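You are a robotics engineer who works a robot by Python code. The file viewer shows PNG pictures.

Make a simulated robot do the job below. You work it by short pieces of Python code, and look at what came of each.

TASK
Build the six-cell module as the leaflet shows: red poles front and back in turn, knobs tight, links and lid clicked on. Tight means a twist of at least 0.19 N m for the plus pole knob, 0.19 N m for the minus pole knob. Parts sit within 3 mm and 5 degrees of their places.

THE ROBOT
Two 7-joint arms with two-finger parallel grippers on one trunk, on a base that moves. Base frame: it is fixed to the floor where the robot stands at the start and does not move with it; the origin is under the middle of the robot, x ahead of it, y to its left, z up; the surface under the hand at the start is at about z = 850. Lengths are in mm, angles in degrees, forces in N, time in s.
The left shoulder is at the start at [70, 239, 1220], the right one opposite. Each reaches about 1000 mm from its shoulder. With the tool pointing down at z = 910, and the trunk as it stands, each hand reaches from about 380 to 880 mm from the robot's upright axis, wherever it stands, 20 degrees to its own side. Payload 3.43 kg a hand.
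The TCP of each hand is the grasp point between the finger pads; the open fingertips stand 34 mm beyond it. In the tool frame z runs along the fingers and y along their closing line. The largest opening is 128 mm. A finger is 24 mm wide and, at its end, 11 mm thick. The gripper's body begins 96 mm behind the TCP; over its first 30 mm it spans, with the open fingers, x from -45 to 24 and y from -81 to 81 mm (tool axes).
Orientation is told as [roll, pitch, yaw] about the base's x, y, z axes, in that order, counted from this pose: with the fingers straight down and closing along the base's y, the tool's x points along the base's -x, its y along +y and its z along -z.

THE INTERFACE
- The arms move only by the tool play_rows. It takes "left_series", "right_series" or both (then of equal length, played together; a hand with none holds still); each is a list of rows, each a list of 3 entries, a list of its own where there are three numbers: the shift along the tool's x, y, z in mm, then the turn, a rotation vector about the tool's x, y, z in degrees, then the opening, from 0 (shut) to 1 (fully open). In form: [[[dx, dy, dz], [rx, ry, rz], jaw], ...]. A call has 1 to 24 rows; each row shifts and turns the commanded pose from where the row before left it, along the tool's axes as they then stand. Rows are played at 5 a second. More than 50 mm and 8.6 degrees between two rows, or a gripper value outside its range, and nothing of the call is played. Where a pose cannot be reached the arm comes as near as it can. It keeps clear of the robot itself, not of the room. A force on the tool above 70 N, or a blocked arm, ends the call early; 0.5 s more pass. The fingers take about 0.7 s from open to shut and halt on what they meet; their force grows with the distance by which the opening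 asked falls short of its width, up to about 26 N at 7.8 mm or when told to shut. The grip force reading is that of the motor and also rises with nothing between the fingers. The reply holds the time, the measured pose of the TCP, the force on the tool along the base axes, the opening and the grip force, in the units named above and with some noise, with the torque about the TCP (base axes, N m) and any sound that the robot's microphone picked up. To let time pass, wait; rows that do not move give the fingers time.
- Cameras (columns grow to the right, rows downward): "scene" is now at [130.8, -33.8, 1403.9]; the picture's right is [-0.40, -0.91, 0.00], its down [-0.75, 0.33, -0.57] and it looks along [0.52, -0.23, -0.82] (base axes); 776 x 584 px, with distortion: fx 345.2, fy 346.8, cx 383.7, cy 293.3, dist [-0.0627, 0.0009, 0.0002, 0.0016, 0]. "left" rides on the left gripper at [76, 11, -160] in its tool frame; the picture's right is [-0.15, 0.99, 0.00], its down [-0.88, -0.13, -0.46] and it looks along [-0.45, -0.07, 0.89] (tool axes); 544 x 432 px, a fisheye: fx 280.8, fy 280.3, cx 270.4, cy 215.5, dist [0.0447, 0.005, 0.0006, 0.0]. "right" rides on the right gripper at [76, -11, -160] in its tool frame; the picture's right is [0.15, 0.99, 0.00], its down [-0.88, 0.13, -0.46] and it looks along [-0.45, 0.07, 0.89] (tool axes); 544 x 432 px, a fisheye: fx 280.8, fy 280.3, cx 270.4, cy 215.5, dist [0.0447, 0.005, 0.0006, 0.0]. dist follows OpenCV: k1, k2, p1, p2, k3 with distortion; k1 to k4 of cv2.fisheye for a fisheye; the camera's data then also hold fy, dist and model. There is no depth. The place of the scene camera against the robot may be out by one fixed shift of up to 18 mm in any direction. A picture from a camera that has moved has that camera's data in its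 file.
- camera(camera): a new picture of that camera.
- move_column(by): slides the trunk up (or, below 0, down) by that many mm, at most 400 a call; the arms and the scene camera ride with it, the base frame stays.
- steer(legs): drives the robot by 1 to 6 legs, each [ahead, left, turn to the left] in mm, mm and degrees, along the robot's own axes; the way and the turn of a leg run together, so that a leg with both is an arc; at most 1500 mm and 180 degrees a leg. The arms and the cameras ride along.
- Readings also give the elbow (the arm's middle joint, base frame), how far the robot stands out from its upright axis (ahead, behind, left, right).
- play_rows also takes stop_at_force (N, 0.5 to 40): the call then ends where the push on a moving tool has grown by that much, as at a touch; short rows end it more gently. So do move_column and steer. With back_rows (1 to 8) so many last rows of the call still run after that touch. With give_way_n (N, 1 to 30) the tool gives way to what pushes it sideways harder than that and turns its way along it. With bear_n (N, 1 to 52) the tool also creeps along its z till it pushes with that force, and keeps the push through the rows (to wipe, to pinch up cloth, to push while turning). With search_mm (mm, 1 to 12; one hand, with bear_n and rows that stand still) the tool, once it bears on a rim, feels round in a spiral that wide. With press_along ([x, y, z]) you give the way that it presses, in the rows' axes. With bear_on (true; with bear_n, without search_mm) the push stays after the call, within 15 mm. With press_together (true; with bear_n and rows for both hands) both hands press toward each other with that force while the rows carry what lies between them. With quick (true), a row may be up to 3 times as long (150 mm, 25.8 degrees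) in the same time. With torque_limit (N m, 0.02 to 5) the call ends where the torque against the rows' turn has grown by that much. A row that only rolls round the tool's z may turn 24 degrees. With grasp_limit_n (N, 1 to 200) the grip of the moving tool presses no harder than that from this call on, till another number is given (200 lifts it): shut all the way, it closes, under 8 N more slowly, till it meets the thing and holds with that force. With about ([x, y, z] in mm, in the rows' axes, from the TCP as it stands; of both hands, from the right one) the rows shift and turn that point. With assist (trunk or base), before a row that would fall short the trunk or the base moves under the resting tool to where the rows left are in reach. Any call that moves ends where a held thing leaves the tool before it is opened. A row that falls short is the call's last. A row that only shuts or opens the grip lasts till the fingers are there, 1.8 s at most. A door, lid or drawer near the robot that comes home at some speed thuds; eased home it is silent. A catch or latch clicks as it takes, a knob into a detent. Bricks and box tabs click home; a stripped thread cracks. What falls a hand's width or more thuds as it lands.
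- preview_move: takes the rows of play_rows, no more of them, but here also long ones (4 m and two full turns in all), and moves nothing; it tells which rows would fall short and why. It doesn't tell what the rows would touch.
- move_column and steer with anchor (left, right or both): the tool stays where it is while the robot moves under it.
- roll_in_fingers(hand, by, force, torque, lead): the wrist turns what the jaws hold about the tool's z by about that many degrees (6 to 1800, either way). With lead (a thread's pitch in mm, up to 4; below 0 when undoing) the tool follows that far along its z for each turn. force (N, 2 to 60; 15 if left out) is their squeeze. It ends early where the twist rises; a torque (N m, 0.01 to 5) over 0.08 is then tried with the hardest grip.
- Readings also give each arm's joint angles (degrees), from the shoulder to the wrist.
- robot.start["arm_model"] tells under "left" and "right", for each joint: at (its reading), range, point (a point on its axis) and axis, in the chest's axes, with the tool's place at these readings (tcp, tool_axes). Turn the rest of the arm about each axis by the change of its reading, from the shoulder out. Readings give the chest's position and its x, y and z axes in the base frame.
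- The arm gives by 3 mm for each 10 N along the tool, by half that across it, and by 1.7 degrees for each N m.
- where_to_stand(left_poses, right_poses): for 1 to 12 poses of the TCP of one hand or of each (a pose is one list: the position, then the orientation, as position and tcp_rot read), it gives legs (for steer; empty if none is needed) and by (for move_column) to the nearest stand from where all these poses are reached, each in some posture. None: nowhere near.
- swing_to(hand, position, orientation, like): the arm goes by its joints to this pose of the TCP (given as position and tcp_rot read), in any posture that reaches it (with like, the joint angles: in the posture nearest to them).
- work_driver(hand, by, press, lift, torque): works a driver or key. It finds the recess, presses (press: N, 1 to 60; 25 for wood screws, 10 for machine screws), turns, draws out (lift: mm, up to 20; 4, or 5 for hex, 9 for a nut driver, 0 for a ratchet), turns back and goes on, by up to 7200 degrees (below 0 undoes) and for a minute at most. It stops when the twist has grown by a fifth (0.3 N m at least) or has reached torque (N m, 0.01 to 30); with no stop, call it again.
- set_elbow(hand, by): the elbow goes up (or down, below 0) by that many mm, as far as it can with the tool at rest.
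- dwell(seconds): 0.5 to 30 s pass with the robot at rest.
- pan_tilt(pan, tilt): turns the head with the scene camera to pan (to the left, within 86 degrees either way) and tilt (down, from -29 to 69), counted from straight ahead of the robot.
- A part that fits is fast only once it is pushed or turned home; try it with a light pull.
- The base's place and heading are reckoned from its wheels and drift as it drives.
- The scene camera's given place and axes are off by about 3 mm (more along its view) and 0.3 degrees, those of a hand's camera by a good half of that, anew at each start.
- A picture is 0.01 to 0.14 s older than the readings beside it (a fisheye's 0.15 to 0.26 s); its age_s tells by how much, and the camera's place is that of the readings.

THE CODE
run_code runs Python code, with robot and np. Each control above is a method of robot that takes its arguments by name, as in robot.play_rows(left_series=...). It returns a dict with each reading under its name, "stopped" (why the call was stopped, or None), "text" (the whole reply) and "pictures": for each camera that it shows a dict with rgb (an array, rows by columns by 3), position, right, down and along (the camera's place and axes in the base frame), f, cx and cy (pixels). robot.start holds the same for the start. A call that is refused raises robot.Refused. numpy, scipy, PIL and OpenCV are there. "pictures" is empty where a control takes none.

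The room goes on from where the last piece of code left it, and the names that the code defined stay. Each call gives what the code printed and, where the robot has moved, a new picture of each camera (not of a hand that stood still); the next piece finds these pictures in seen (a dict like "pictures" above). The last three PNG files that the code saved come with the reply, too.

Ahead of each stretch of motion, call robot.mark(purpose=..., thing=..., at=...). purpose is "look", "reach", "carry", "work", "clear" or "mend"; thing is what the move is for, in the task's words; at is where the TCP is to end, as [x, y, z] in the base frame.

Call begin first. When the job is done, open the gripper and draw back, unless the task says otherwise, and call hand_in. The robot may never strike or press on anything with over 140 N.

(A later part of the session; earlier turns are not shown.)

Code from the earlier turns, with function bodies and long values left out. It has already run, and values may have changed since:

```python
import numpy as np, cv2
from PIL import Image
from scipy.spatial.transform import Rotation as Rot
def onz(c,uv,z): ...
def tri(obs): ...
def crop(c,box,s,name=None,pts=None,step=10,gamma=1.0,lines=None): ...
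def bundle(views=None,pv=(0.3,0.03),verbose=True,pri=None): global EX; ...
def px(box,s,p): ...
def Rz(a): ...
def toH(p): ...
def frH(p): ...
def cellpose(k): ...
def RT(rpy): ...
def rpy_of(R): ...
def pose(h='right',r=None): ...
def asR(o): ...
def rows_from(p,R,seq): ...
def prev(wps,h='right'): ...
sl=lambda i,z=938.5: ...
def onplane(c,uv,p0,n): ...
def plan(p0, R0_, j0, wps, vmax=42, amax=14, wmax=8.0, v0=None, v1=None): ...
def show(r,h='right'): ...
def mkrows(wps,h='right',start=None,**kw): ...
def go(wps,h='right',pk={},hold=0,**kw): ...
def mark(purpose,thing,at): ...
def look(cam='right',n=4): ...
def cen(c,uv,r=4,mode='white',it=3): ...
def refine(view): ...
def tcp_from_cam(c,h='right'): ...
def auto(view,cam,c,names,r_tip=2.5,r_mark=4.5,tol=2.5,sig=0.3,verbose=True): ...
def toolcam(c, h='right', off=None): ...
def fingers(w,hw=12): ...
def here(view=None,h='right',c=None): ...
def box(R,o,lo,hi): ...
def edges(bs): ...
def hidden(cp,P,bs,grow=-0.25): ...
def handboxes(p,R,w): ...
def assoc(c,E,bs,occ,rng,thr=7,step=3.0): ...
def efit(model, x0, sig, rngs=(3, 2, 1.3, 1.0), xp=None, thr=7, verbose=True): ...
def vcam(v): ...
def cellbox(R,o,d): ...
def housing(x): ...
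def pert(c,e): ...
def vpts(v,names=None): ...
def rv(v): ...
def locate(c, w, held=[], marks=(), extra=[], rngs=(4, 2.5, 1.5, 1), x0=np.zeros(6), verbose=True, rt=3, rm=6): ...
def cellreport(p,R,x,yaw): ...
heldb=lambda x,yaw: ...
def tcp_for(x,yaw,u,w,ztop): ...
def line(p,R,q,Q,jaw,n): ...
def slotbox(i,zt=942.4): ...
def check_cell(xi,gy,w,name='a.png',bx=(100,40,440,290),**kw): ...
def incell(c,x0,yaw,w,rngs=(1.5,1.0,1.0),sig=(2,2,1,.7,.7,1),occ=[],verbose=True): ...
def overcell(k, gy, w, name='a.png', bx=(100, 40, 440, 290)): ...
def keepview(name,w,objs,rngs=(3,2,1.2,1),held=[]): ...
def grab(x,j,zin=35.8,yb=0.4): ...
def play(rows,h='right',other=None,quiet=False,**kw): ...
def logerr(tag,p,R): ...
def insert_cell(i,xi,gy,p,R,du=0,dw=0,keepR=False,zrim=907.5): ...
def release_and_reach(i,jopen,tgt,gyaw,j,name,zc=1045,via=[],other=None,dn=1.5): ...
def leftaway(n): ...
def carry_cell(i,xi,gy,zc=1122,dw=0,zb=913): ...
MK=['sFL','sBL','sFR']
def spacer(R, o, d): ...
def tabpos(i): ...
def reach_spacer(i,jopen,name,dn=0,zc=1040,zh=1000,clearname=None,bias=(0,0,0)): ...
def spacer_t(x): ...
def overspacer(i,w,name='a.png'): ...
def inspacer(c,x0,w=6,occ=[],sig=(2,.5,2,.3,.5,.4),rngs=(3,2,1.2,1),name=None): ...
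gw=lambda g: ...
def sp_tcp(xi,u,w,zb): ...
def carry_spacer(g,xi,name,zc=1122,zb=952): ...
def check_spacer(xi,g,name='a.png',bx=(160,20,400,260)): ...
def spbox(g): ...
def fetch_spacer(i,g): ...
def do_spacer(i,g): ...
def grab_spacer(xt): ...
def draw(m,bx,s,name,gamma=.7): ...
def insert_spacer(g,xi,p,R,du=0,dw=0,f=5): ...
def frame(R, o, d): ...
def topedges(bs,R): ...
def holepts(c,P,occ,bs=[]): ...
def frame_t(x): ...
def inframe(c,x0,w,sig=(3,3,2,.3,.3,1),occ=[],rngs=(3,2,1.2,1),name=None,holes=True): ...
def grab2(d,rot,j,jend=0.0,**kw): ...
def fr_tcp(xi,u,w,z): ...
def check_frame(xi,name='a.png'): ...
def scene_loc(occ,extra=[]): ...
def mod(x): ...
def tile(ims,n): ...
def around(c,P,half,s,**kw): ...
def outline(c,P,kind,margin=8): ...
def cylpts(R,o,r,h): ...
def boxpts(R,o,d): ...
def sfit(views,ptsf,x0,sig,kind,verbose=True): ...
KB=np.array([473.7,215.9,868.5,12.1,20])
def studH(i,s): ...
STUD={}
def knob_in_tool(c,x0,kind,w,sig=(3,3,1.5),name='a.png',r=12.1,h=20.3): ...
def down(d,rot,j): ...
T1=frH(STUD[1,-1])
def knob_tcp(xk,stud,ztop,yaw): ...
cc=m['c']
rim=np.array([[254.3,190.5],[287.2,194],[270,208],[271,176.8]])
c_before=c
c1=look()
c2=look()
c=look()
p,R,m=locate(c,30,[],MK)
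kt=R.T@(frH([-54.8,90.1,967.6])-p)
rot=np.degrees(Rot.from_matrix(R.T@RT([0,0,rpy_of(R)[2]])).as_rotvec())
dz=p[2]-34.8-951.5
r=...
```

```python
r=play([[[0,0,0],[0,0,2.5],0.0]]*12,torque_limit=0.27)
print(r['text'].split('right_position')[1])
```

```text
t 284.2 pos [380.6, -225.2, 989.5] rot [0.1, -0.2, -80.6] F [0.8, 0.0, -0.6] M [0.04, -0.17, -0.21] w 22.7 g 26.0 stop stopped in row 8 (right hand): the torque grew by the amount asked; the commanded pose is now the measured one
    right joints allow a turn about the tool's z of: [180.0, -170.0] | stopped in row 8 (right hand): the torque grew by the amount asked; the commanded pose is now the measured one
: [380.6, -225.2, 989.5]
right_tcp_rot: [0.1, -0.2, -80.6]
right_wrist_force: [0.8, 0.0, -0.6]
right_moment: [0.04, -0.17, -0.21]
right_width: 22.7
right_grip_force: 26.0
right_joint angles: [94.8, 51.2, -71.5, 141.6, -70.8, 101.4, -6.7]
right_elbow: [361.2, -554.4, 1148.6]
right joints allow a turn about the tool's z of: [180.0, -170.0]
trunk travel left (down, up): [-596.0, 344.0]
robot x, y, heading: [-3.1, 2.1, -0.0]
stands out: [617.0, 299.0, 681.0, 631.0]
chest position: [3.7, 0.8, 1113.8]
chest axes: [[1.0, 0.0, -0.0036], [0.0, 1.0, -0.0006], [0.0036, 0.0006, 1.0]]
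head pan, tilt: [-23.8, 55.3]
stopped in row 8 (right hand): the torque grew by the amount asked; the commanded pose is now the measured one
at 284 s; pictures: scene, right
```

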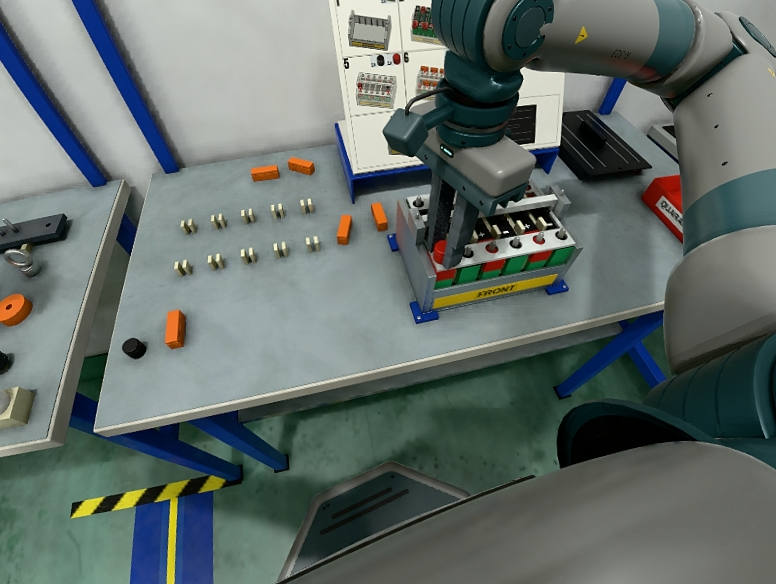

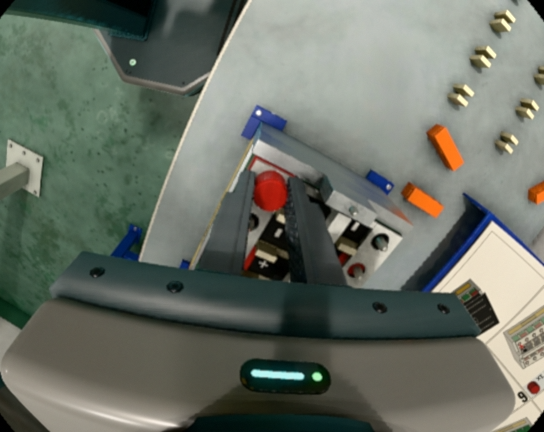

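```python
r=play([[[0,0,0],[0,0,2.0],0.0]]*4+[[[0,0,0],[0,0,1.0],0.0]],torque_limit=0.6)
```

```text
t 286.4 pos [380.4, -223.9, 988.7] rot [0.0, -0.1, -88.3] F [1.7, -0.2, 0.7] M [-0.04, 0.04, 0.33] w 22.7 g 25.8 stop None
    right joints allow a turn about the tool's z of: [170.0, -170.0]
at 286 s; pictures: scene, right
```

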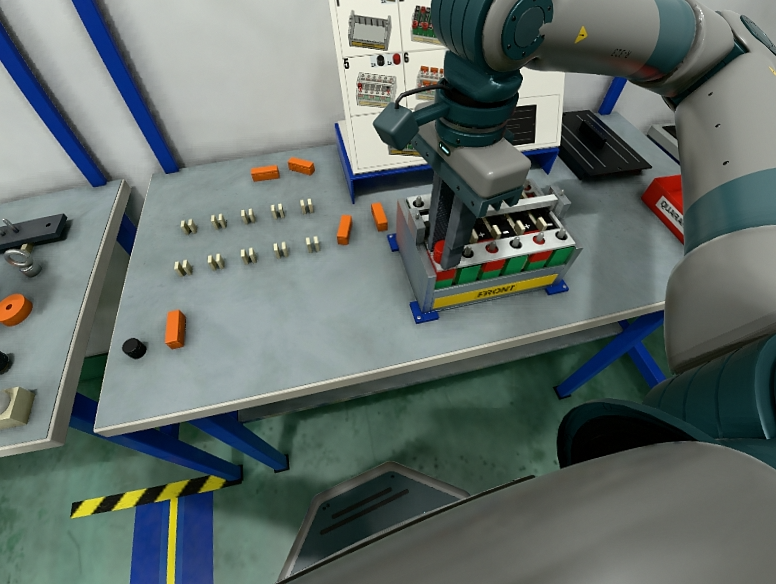

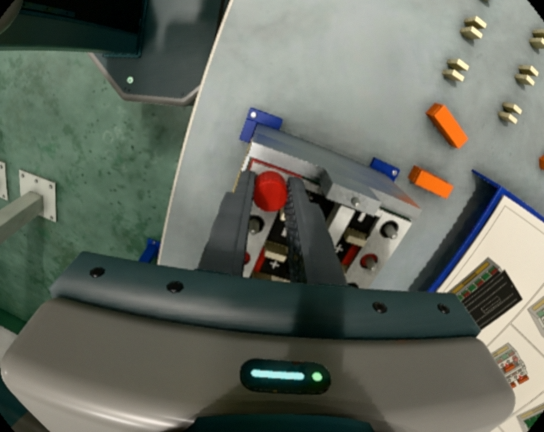

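```python
def knobE(o,Rk,cp,r=12.0,h=20.0):
    E=[]
    for a in np.arange(48)*np.pi/24:
        n=Rk@[np.cos(a),np.sin(a),0]; t=Rk@[-np.sin(a),np.cos(a),0]
        for dz in (0,h):
            P=o+n*r-Rk[:,2]*dz
            if dz==0 or n@(cp-P)>0.05*np.linalg.norm(cp-P): E.append([P-t*3.5,P+t*3.5])
    return np.array(E)
def knob_edges(c,x0,w,sig=(3,3,1.0),name='a.png',rngs=(4,2.5,1.5,1)):
    ct=toolcam(c); p,R=tcp_from_cam(c); cp=np.array(ct['position']); x0=np.array(x0,float); E0=knobE(x0,R.T,cp)
    dummy=[box(np.eye(3),[0,0,500],(0,0,0),(1,1,1))]
    hb=[(a,b,h-[0,1.5,0]) for a,b,h in handboxes(np.zeros(3),np.eye(3),w)]
    x=efit(lambda x:[dict(c=ct,bs=dummy,occ=hb,E=E0+(x-x0))],x0,sig,rngs,thr=4)
    around(ct,x,36,11,name=name,pts=(E0+(x-x0)).mean(1)[::2],gamma=.55); return x
p,R=here(); mark('clear','red knob',p+[0,0,50])
play([[[0,0,0],[0,0,0],0.235]],quiet=True)
mark('reach','black knob',(KB[0],KB[1],895))
p,R=here()
r=play(mkrows([([p[0],p[1],1032],R,0.24,18),([KB[0]-10,KB[1]-60,1010],5,0.3,70),([KB[0],KB[1],935],20,0.3,10),([KB[0],KB[1],920],20,0.3)],start=(p,R)))
c=look(); p,R=tcp_from_cam(c); x0=R.T@(np.array([473.7,215.9,867.8])-p); print(x0.round(2))
xt=knob_edges(c,x0,38)
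```

```text
t 291.3 pos [475.6, 216.6, 922.2] rot [-0.3, -0.1, 19.7] F [0.6, -0.2, 0.3] M [0.05, 0.01, 0.02] w 37.7 g 0.0 stop None
    right joints allow a turn about the tool's z of: [270.0, -70.0]
[ 1.19  1.4  51.67]
n 63 mad px 0.15 x [ 0.91  2.63 52.82] sd [0.3  0.12 0.82]
at 291 s; pictures: scene, right, a.png
```

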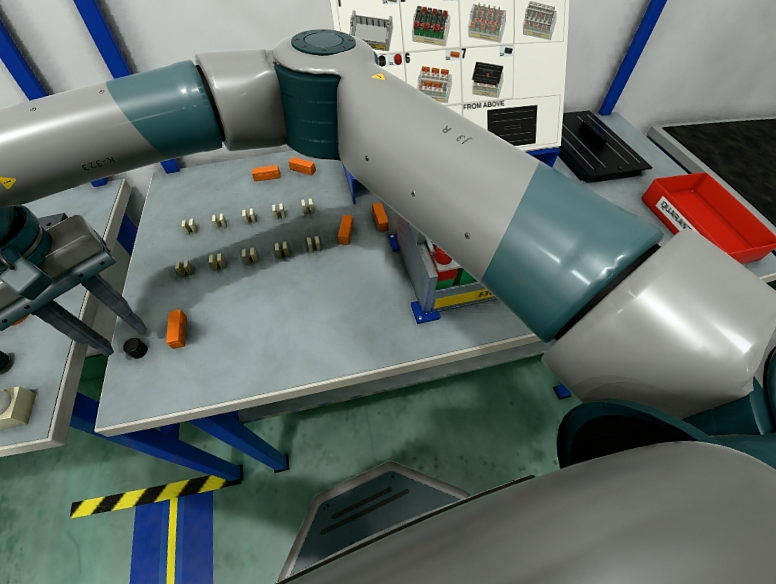

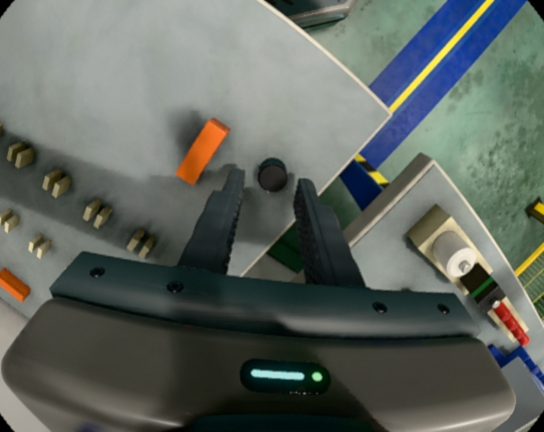

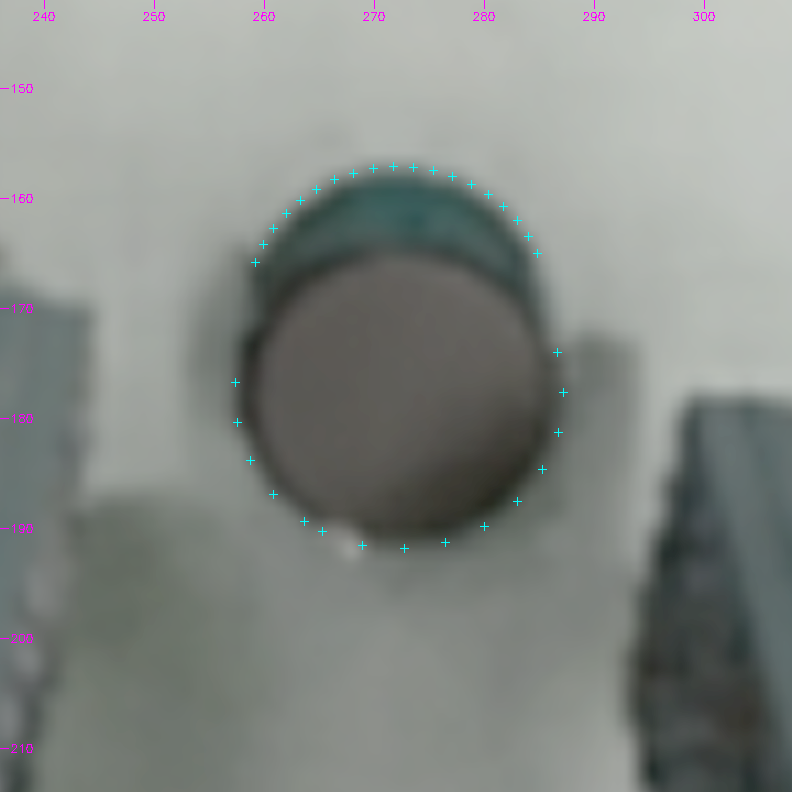

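```python
c=look(); print(tcp_from_cam(c)[0], rpy_of(tcp_from_cam(c)[1]))
x=knob_edges(c,xt,38.4); print(x)
from PIL import Image
Image.fromarray(c['rgb']).resize((1088,864)).save('b.png')
s=look('scene'); Image.fromarray(s['rgb']).resize((1552,1168)).save('c.png')
```

```text
[475.22049816 215.28954809 919.477181  ] [-0.35047079  0.04415897 19.59677529]
n 64 mad px 0.12 x [ 0.64  2.67 53.63] sd [0.29 0.12 0.81]
[ 0.64295534  2.66653091 53.63301661]
at 291 s; pictures: a.png, b.png, c.png
```

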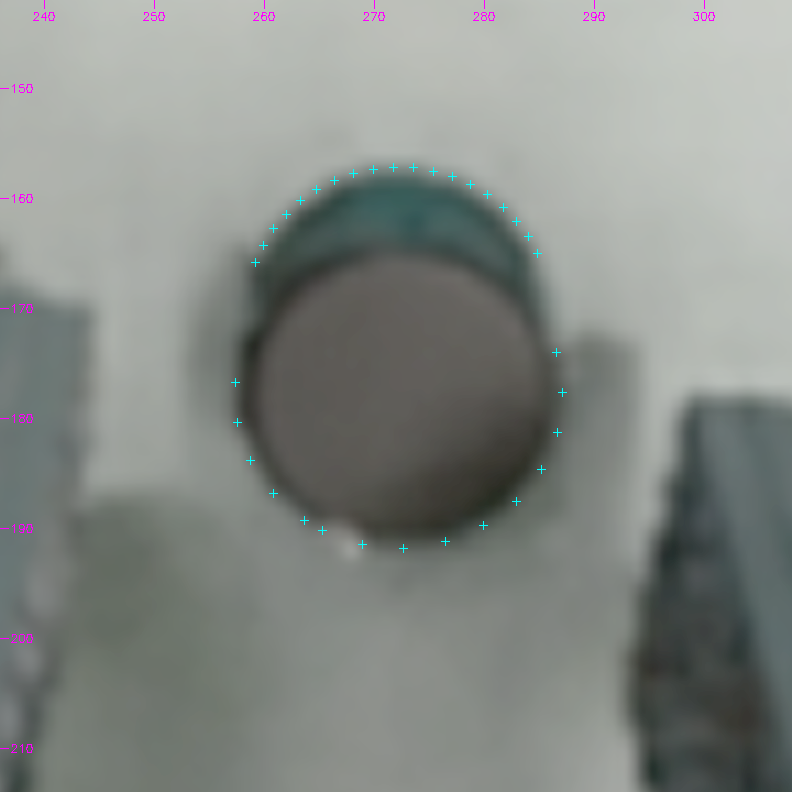

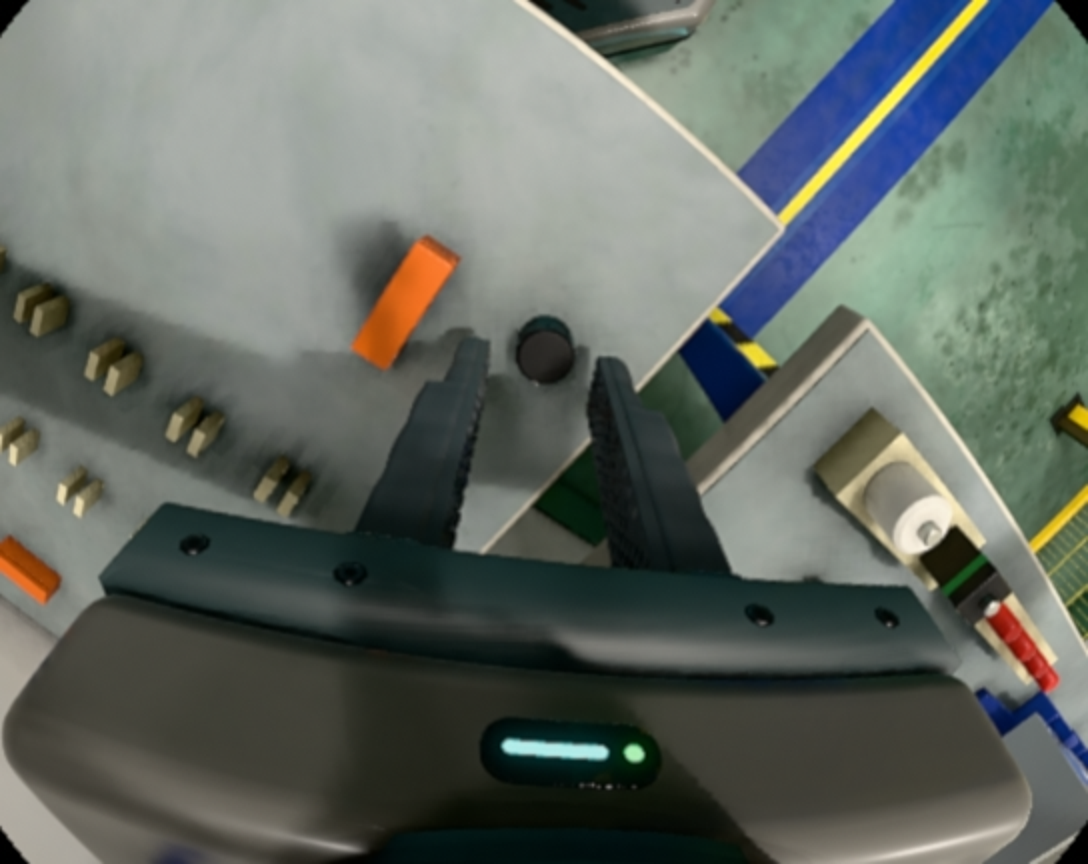

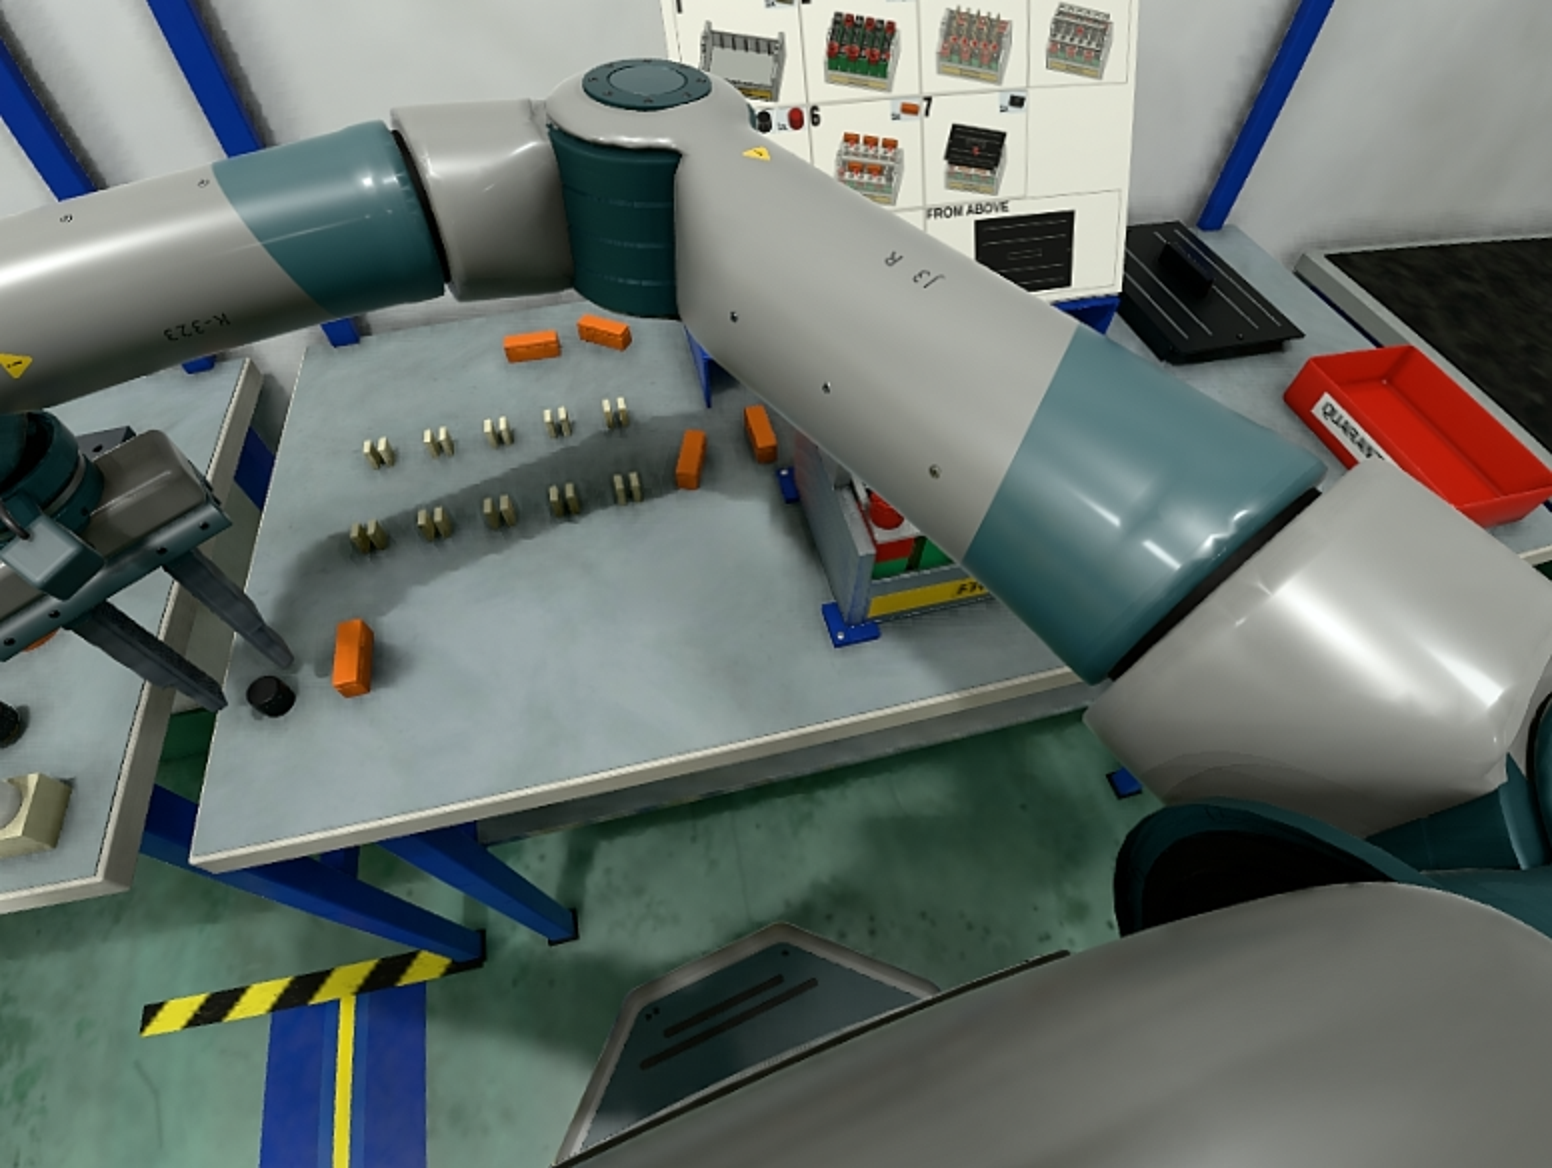

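```python
mark('reach','black knob',[475,218,895])
r=down([0.4,1.9,26.5],[0,0,0],0.27)
c=look(); print(tcp_from_cam(c)[0], rpy_of(tcp_from_cam(c)[1]))
x=knob_edges(c,[0.3,0.7,26.6],34.5); print(x)
```

```text
t 292.4 pos [474.8, 218.7, 895.1] rot [-0.3, -0.1, 19.6] F [-0.4, 0.3, -0.9] M [0.0, -0.02, -0.01] w 34.8 g 0.1 stop None
    right joints allow a turn about the tool's z of: [270.0, -70.0]
[475.87980211 216.57834897 892.67823063] [-0.39470593  0.03756103 19.59596896]
n 64 mad px 0.15 x [ 0.68 -0.24 27.62] sd [0.3  0.16 0.83]
[ 0.67975323 -0.23843641 27.61667957]
at 292 s; pictures: scene, right, a.png
```

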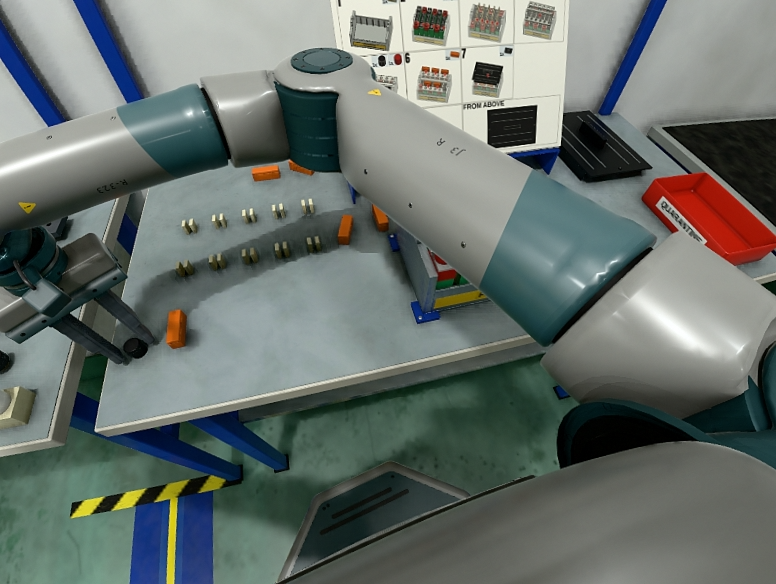

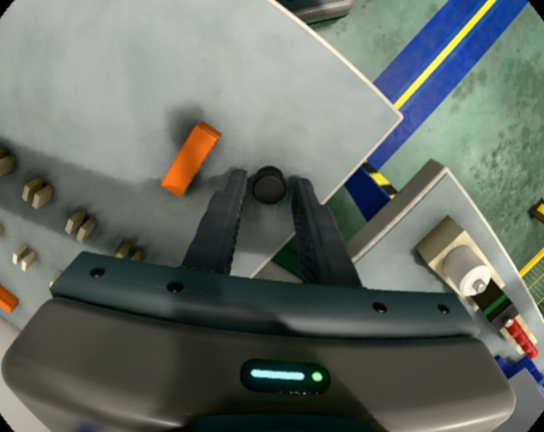

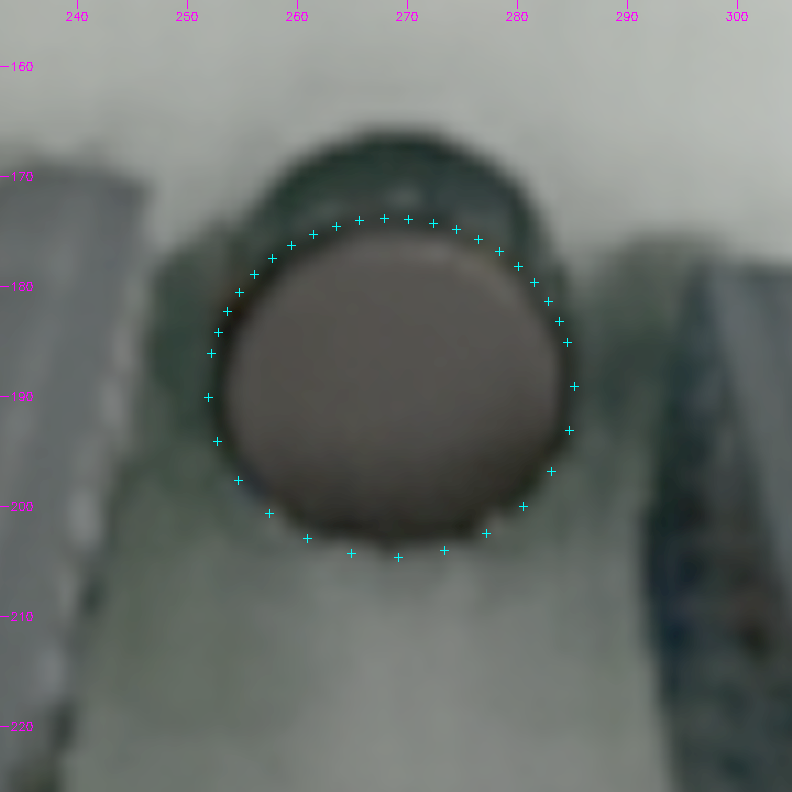

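```python
ct=toolcam(c); p,R=tcp_from_cam(c)
th=np.radians(np.arange(0,360,20)); 
P=np.concatenate([x+np.c_[12*np.cos(th),12*np.sin(th),0*th+z] for z in (0,20)])
around(ct,x,36,11,name='a.png',pts=P,gamma=.55)
```

```text
at 292 s; pictures: a.png
```

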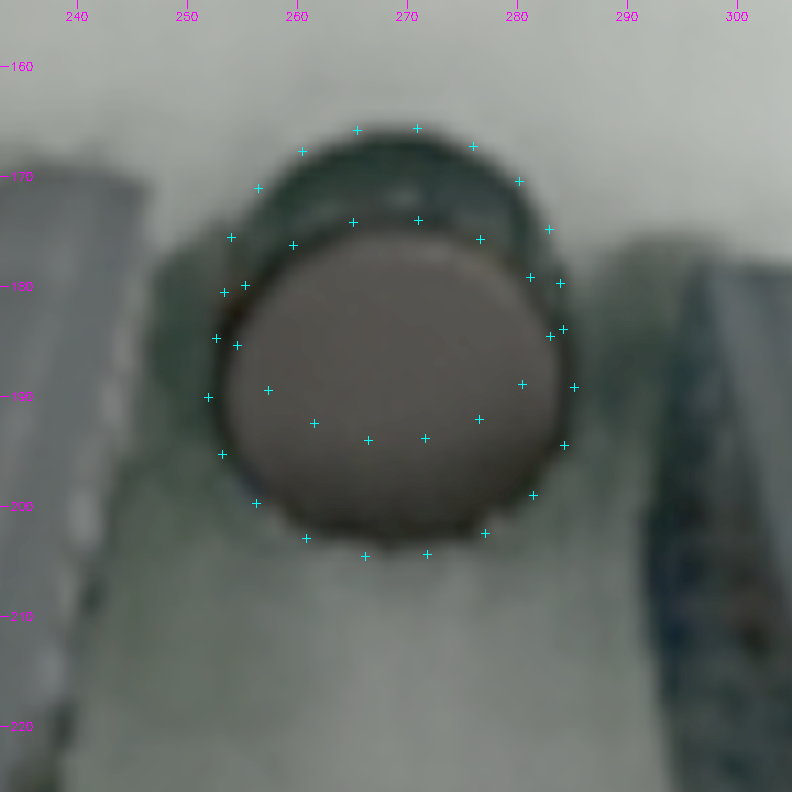

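```python
r=play([[[0.2,-0.6,0.6],[0,0,0],0.2],[[0,0,0],[0,0,0],0.0]])
c=look(); p,R=tcp_from_cam(c); print(p,rpy_of(R))
xk=knob_edges(c,[0.3,0.6,26.6],r['right']['opening'] if 'right' in r and isinstance(r['right'],dict) and 'opening' in r['right'] else 23); print(xk)
print(r.keys())
print(STUD[6,-1], frH([*STUD[6,-1][:2],960]))
```

```text
t 293.0 pos [474.5, 218.6, 894.7] rot [-0.3, 0.0, 19.6] F [-1.1, 0.6, 1.8] M [0.01, 0.0, -0.01] w 22.9 g 26.0 stop None
    right joints allow a turn about the tool's z of: [270.0, -70.0]
[475.47892624 216.51075638 892.32065303] [-0.40332734  0.07993844 19.59161456]
n 54 mad px 0.12 x [ 0.58  0.67 27.  ] sd [0.3  0.16 0.81]
[ 0.58468853  0.66999787 27.0010027 ]
dict_keys(['stopped', 'text', 'time', 'left_position', 'left_tcp_rot', 'left_wrist_force', 'left_moment', 'left_width', 'left_grip_force', 'left_joint angles', 'left_elbow', 'right_position', 'right_tcp_rot', 'right_wrist_force', 'right_moment', 'right_width', 'right_grip_force', 'right_joint angles', 'right_elbow', "right joints allow a turn about the tool's z of", 'trunk travel left (down, up)', 'robot x, y, heading', 'stands out', 'chest position', 'chest axes', 'head pan, tilt', 'pictures'])
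[-54.66025959 -89.86344666 959.8       ] [ 348.30265995 -401.85896951  960.        ]
at 293 s; pictures: scene, right, a.png
```

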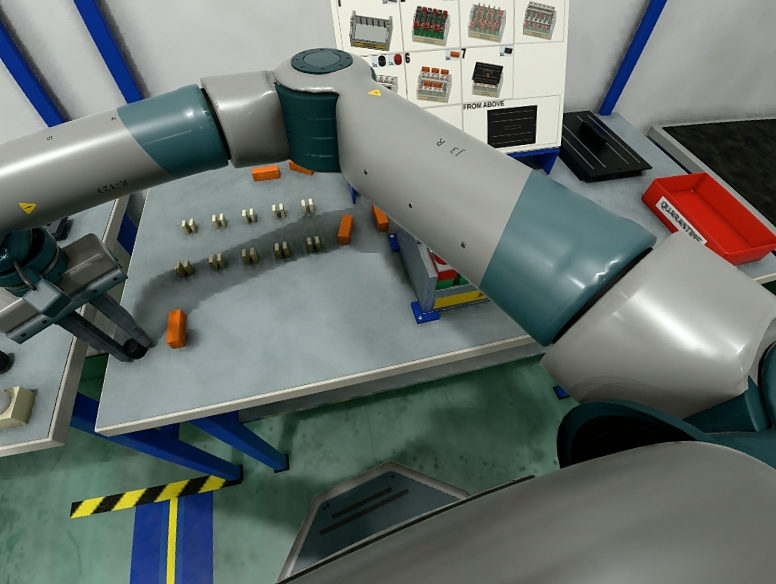

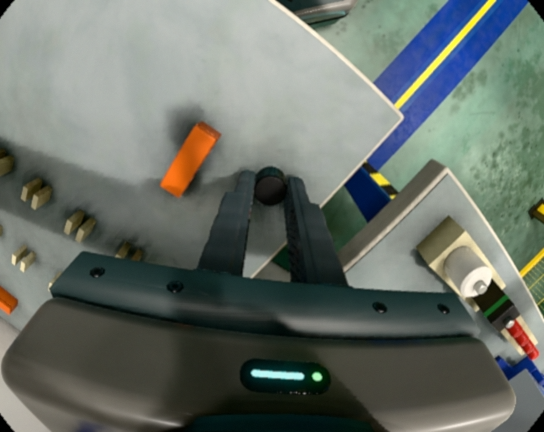

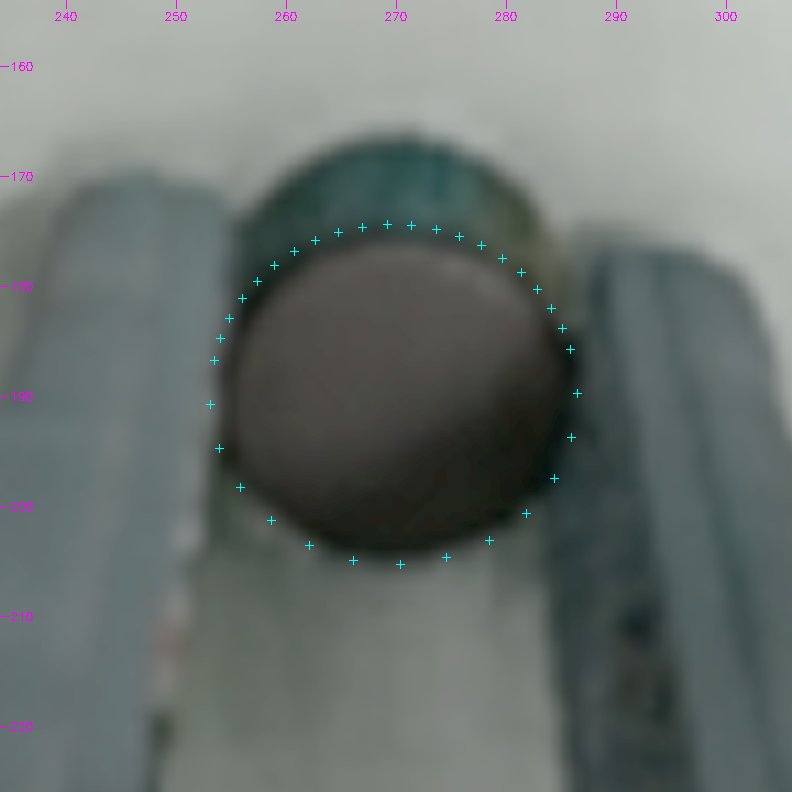

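```python
p0,R0_=here()
for yaw in (25,32,38):
    q,Q=knob_tcp(xk,STUD[6,-1],987,yaw); print(yaw,q)
    wps=[(p0+[0,0,40],20,0,30),(np.array([440,0,1048.]),22,0,120),(np.array([q[0]+8,q[1]+30,1048.]),yaw,0,25),(q,yaw,0,0)]
    rows=mkrows(wps,start=(p0,R0_)); print(len(rows))
    print(robot.preview_move(right_series=rows)['text'][:600])
```

```text
25 [ 349.11572106 -402.21909375 1014.0010027 ]
19
every row is in reach
32 [ 349.15354873 -402.11732222 1014.0010027 ]
19
every row is in reach
38 [ 349.17589268 -402.02696484 1014.0010027 ]
19
every row is in reach
at 293 s; pictures: scene
```

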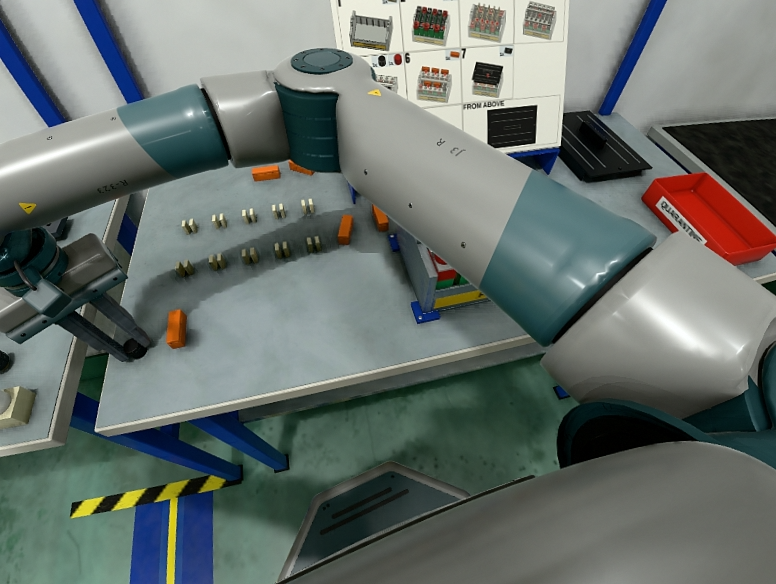

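```python
yaw=28
q,Q=knob_tcp(xk,STUD[6,-1],987,yaw)
mark('carry','black knob',[q[0],q[1],999])
wps=[(p0+[0,0,40],20,0,30),(np.array([440,0,1048.]),22,0,120),(np.array([q[0]+8,q[1]+30,1048.]),yaw,0,25),(q,yaw,0,0)]
rows=mkrows(wps,start=(p0,R0_))
r=play(rows)
print(r['right_joint angles'])
c=look(); 
xk2=knob_edges(c,xk,23); 
held=[box(np.eye(3),xk2,(-12,-12,0),(12,12,21))]
p,R,m=locate(c,23,held,MK); print(p,rpy_of(R)); 
print('knob top in H',toH(p+R@xk2),'bottom',toH(p+R@(xk2+[0,0,20])), STUD[6,-1])
draw(m,(120,40,420,300),4,'b.png')
```

```text
t 298.0 pos [350.8, -400.0, 1011.0] rot [-0.1, -0.2, 28.2] F [0.1, 0.5, -0.6] M [-0.01, -0.02, -0.02] w 22.9 g 26.0 stop None
    right joints allow a turn about the tool's z of: [320.0, -20.0]
[93.7, 81.7, -65.7, 137.7, -68.4, 107.7, -148.6]
n 52 mad px 0.2 x [ 0.52  0.84 27.16] sd [0.34 0.16 0.81]
n 574 mad px 0.26 x [-1.35 -0.12 -1.59 -0.21 -0.1  -0.14] sd [0.29 0.34 0.32 0.07 0.06 0.04]
{'sFL': [0.0, -0.2], 'sFR': [-0.1, -0.2]}
[ 350.45014473 -403.17892329 1010.02504327] [ 0.05262671  0.10867439 28.11401529]
knob top in H [-53.29633477 -90.45555263 982.87022433] bottom [-53.33746384 -90.46476609 962.87026874] [-54.66025959 -89.86344666 959.8       ]
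at 298 s; pictures: scene, right, a.png, b.png
```

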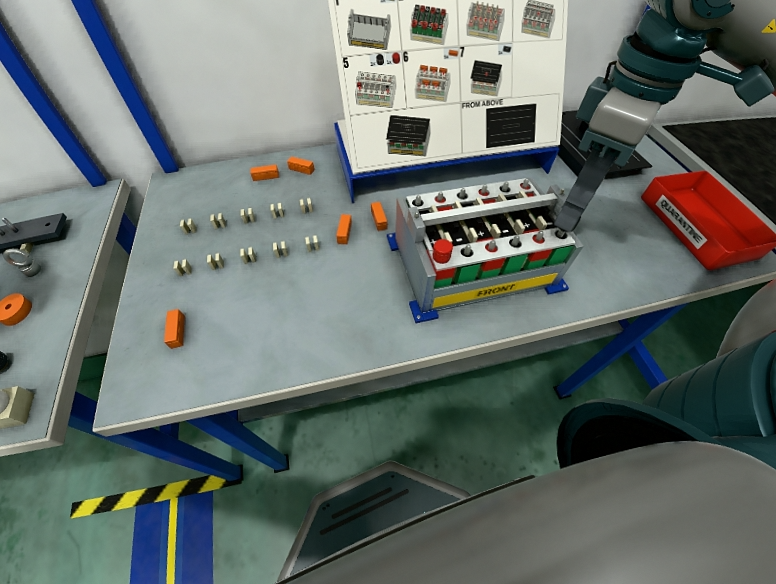

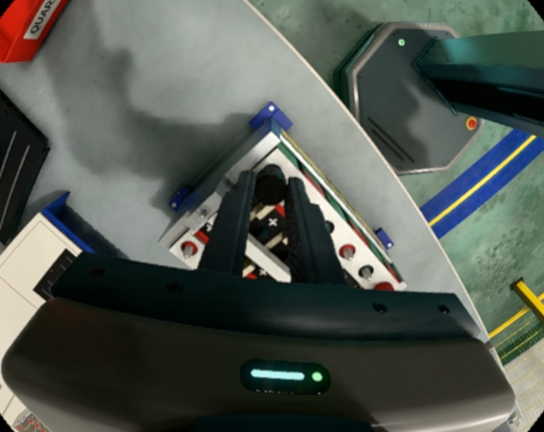

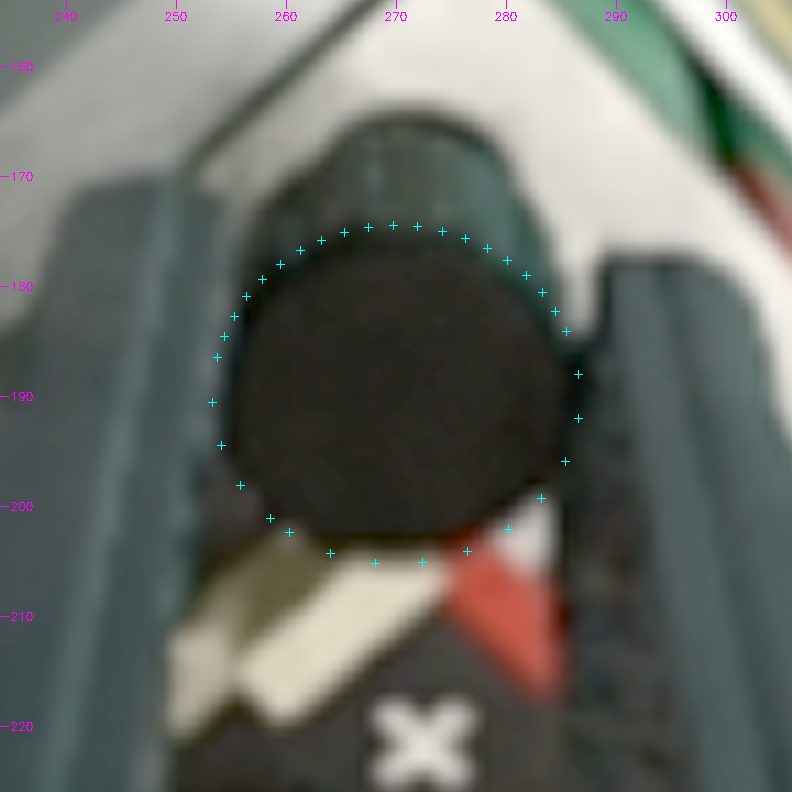

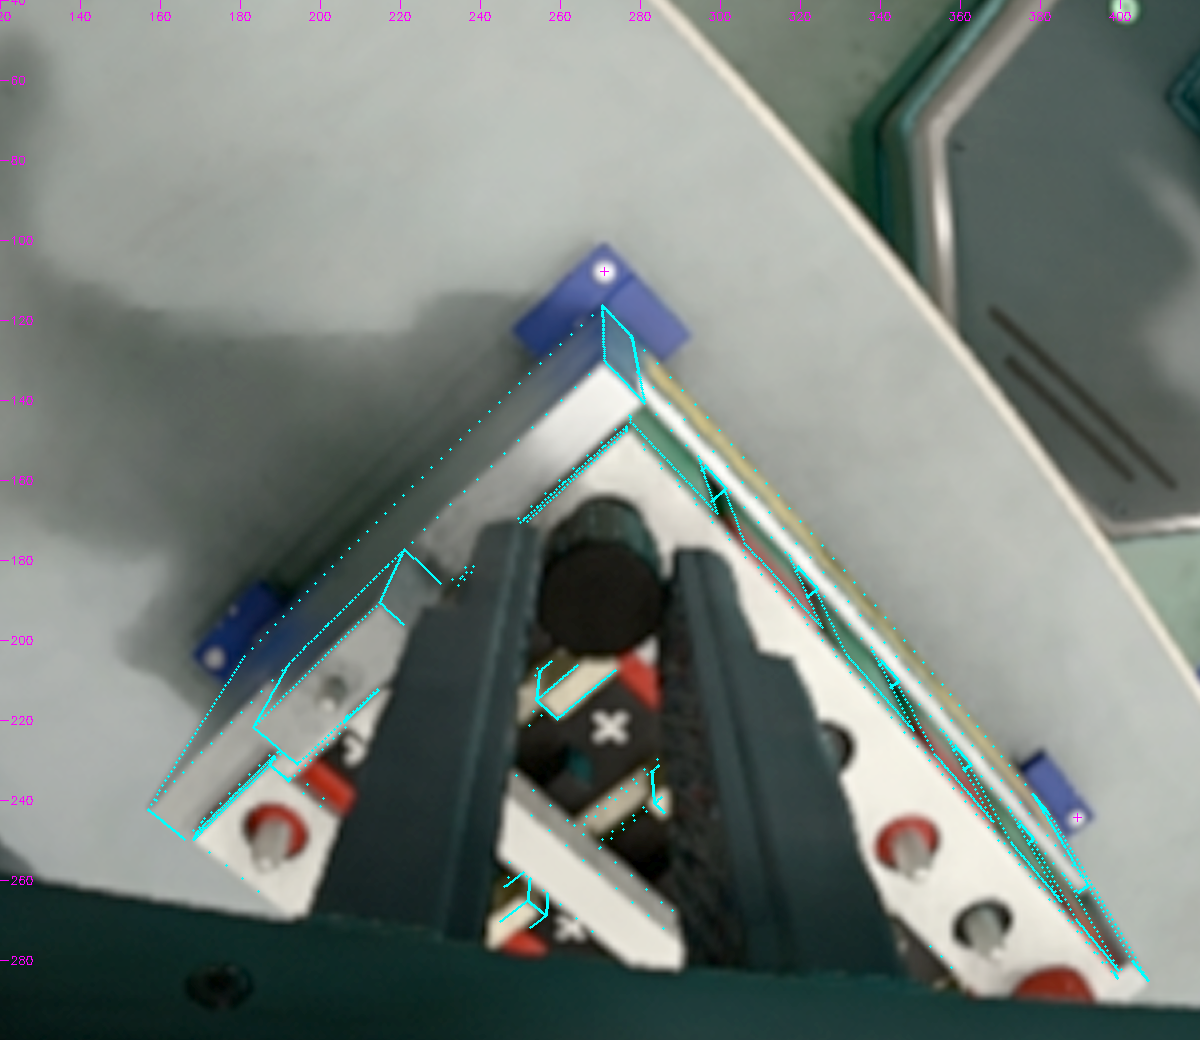

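```python
xk=np.array([0.5,0.75,27.0])
q,Q=knob_tcp(xk,STUD[6,-1],981.7,28.1)
d=R.T@(q-p); print(d)
r=play([[d.tolist(),[0,0,0],0.0]])
c=look(); p,R,m=locate(c,23,held,MK); print(p,rpy_of(R)); 
print('knob top in H',toH(p+R@xk),'bottom',toH(p+R@(xk+[0,0,20])), STUD[6,-1])
```

```text
[0.76977666 1.42482748 1.32781499]
t 298.6 pos [348.5, -399.3, 1008.4] rot [-0.2, -0.2, 28.2] F [-0.9, -0.2, 0.2] M [0.0, -0.01, 0.0] w 22.9 g 26.0 stop None
    right joints allow a turn about the tool's z of: [320.0, -20.0]
n 588 mad px 0.26 x [-1.07  0.65 -0.9  -0.24 -0.09 -0.12] sd [0.3  0.34 0.31 0.07 0.06 0.04]
{'sFL': [-0.2, -0.3], 'sFR': [-0.1, -0.4]}
[ 349.9095092  -402.2996931  1009.58683879] [ 0.10768434  0.02448065 28.12323772]
knob top in H [-53.89904243 -89.69963966 982.58851216] bottom [-53.92911916 -89.67552868 962.58854931] [-54.66025959 -89.86344666 959.8       ]
at 299 s; pictures: scene
```

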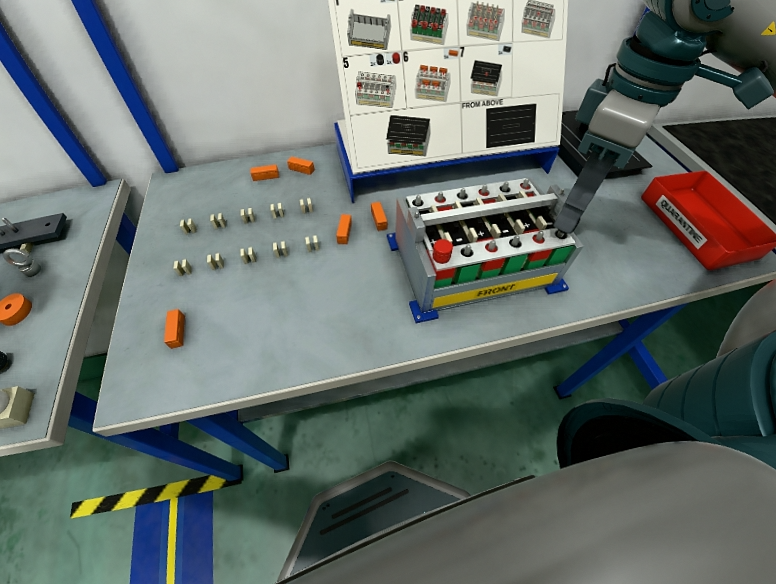

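```python
q,Q=knob_tcp(xk,STUD[6,-1],982.6,28.1)
d=R.T@(q-p); print(d)
dz=R.T@np.array([0,0,-1.])
rows=[[(d*[1,1,0]+dz*1.5).tolist(),[0,0,0],0.0]]+[[(dz*2.2).tolist(),[0,0,0],0.0]]*6
r=play(rows,stop_at_force=4)
c=look(); p,R,m=locate(c,23,held,MK); print(p,rpy_of(R)); 
xk2=knob_edges(c,xk,23); 
print('knob top in H',toH(p+R@xk),'bottom',toH(p+R@(xk+[0,0,20])), STUD[6,-1])
```

```text
[ 0.70970389  0.39593054 -0.01211387]
t 300.6 pos [348.0, -401.4, 999.5] rot [0.0, -0.6, 28.1] F [1.8, 1.2, -1.0] M [-0.01, -0.05, 0.02] w 22.9 g 26.1 stop stopped in row 7 (right hand): the force on the tool changed by as much as was asked; the commanded pose now lies on the row's line, as far along as the tool got
    right joints allow a turn about the tool's z of: [320.0, -20.0] | stopped in row 7 (right hand): the force on the tool changed by as much as was asked; the commanded pose now lies on the row's line, as far along as the tool got
n 545 mad px 0.24 x [-1.34  0.2  -0.24 -0.18 -0.1  -0.14] sd [0.29 0.33 0.31 0.07 0.06 0.04]
{'sFL': [-0.2, -0.3], 'sFR': [-0.2, -0.2]}
[ 349.14516372 -402.39357693  998.41292498] [ 0.06848021 -0.21949382 27.99740505]
n 53 mad px 0.11 x [ 0.15  0.85 27.92] sd [0.3  0.15 0.78]
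knob top in H [-54.53177086 -89.87052185 971.41212334] bottom [-54.48651519 -89.80423776 951.41228439] [-54.66025959 -89.86344666 959.8       ]
at 301 s; pictures: scene, right, a.png
```

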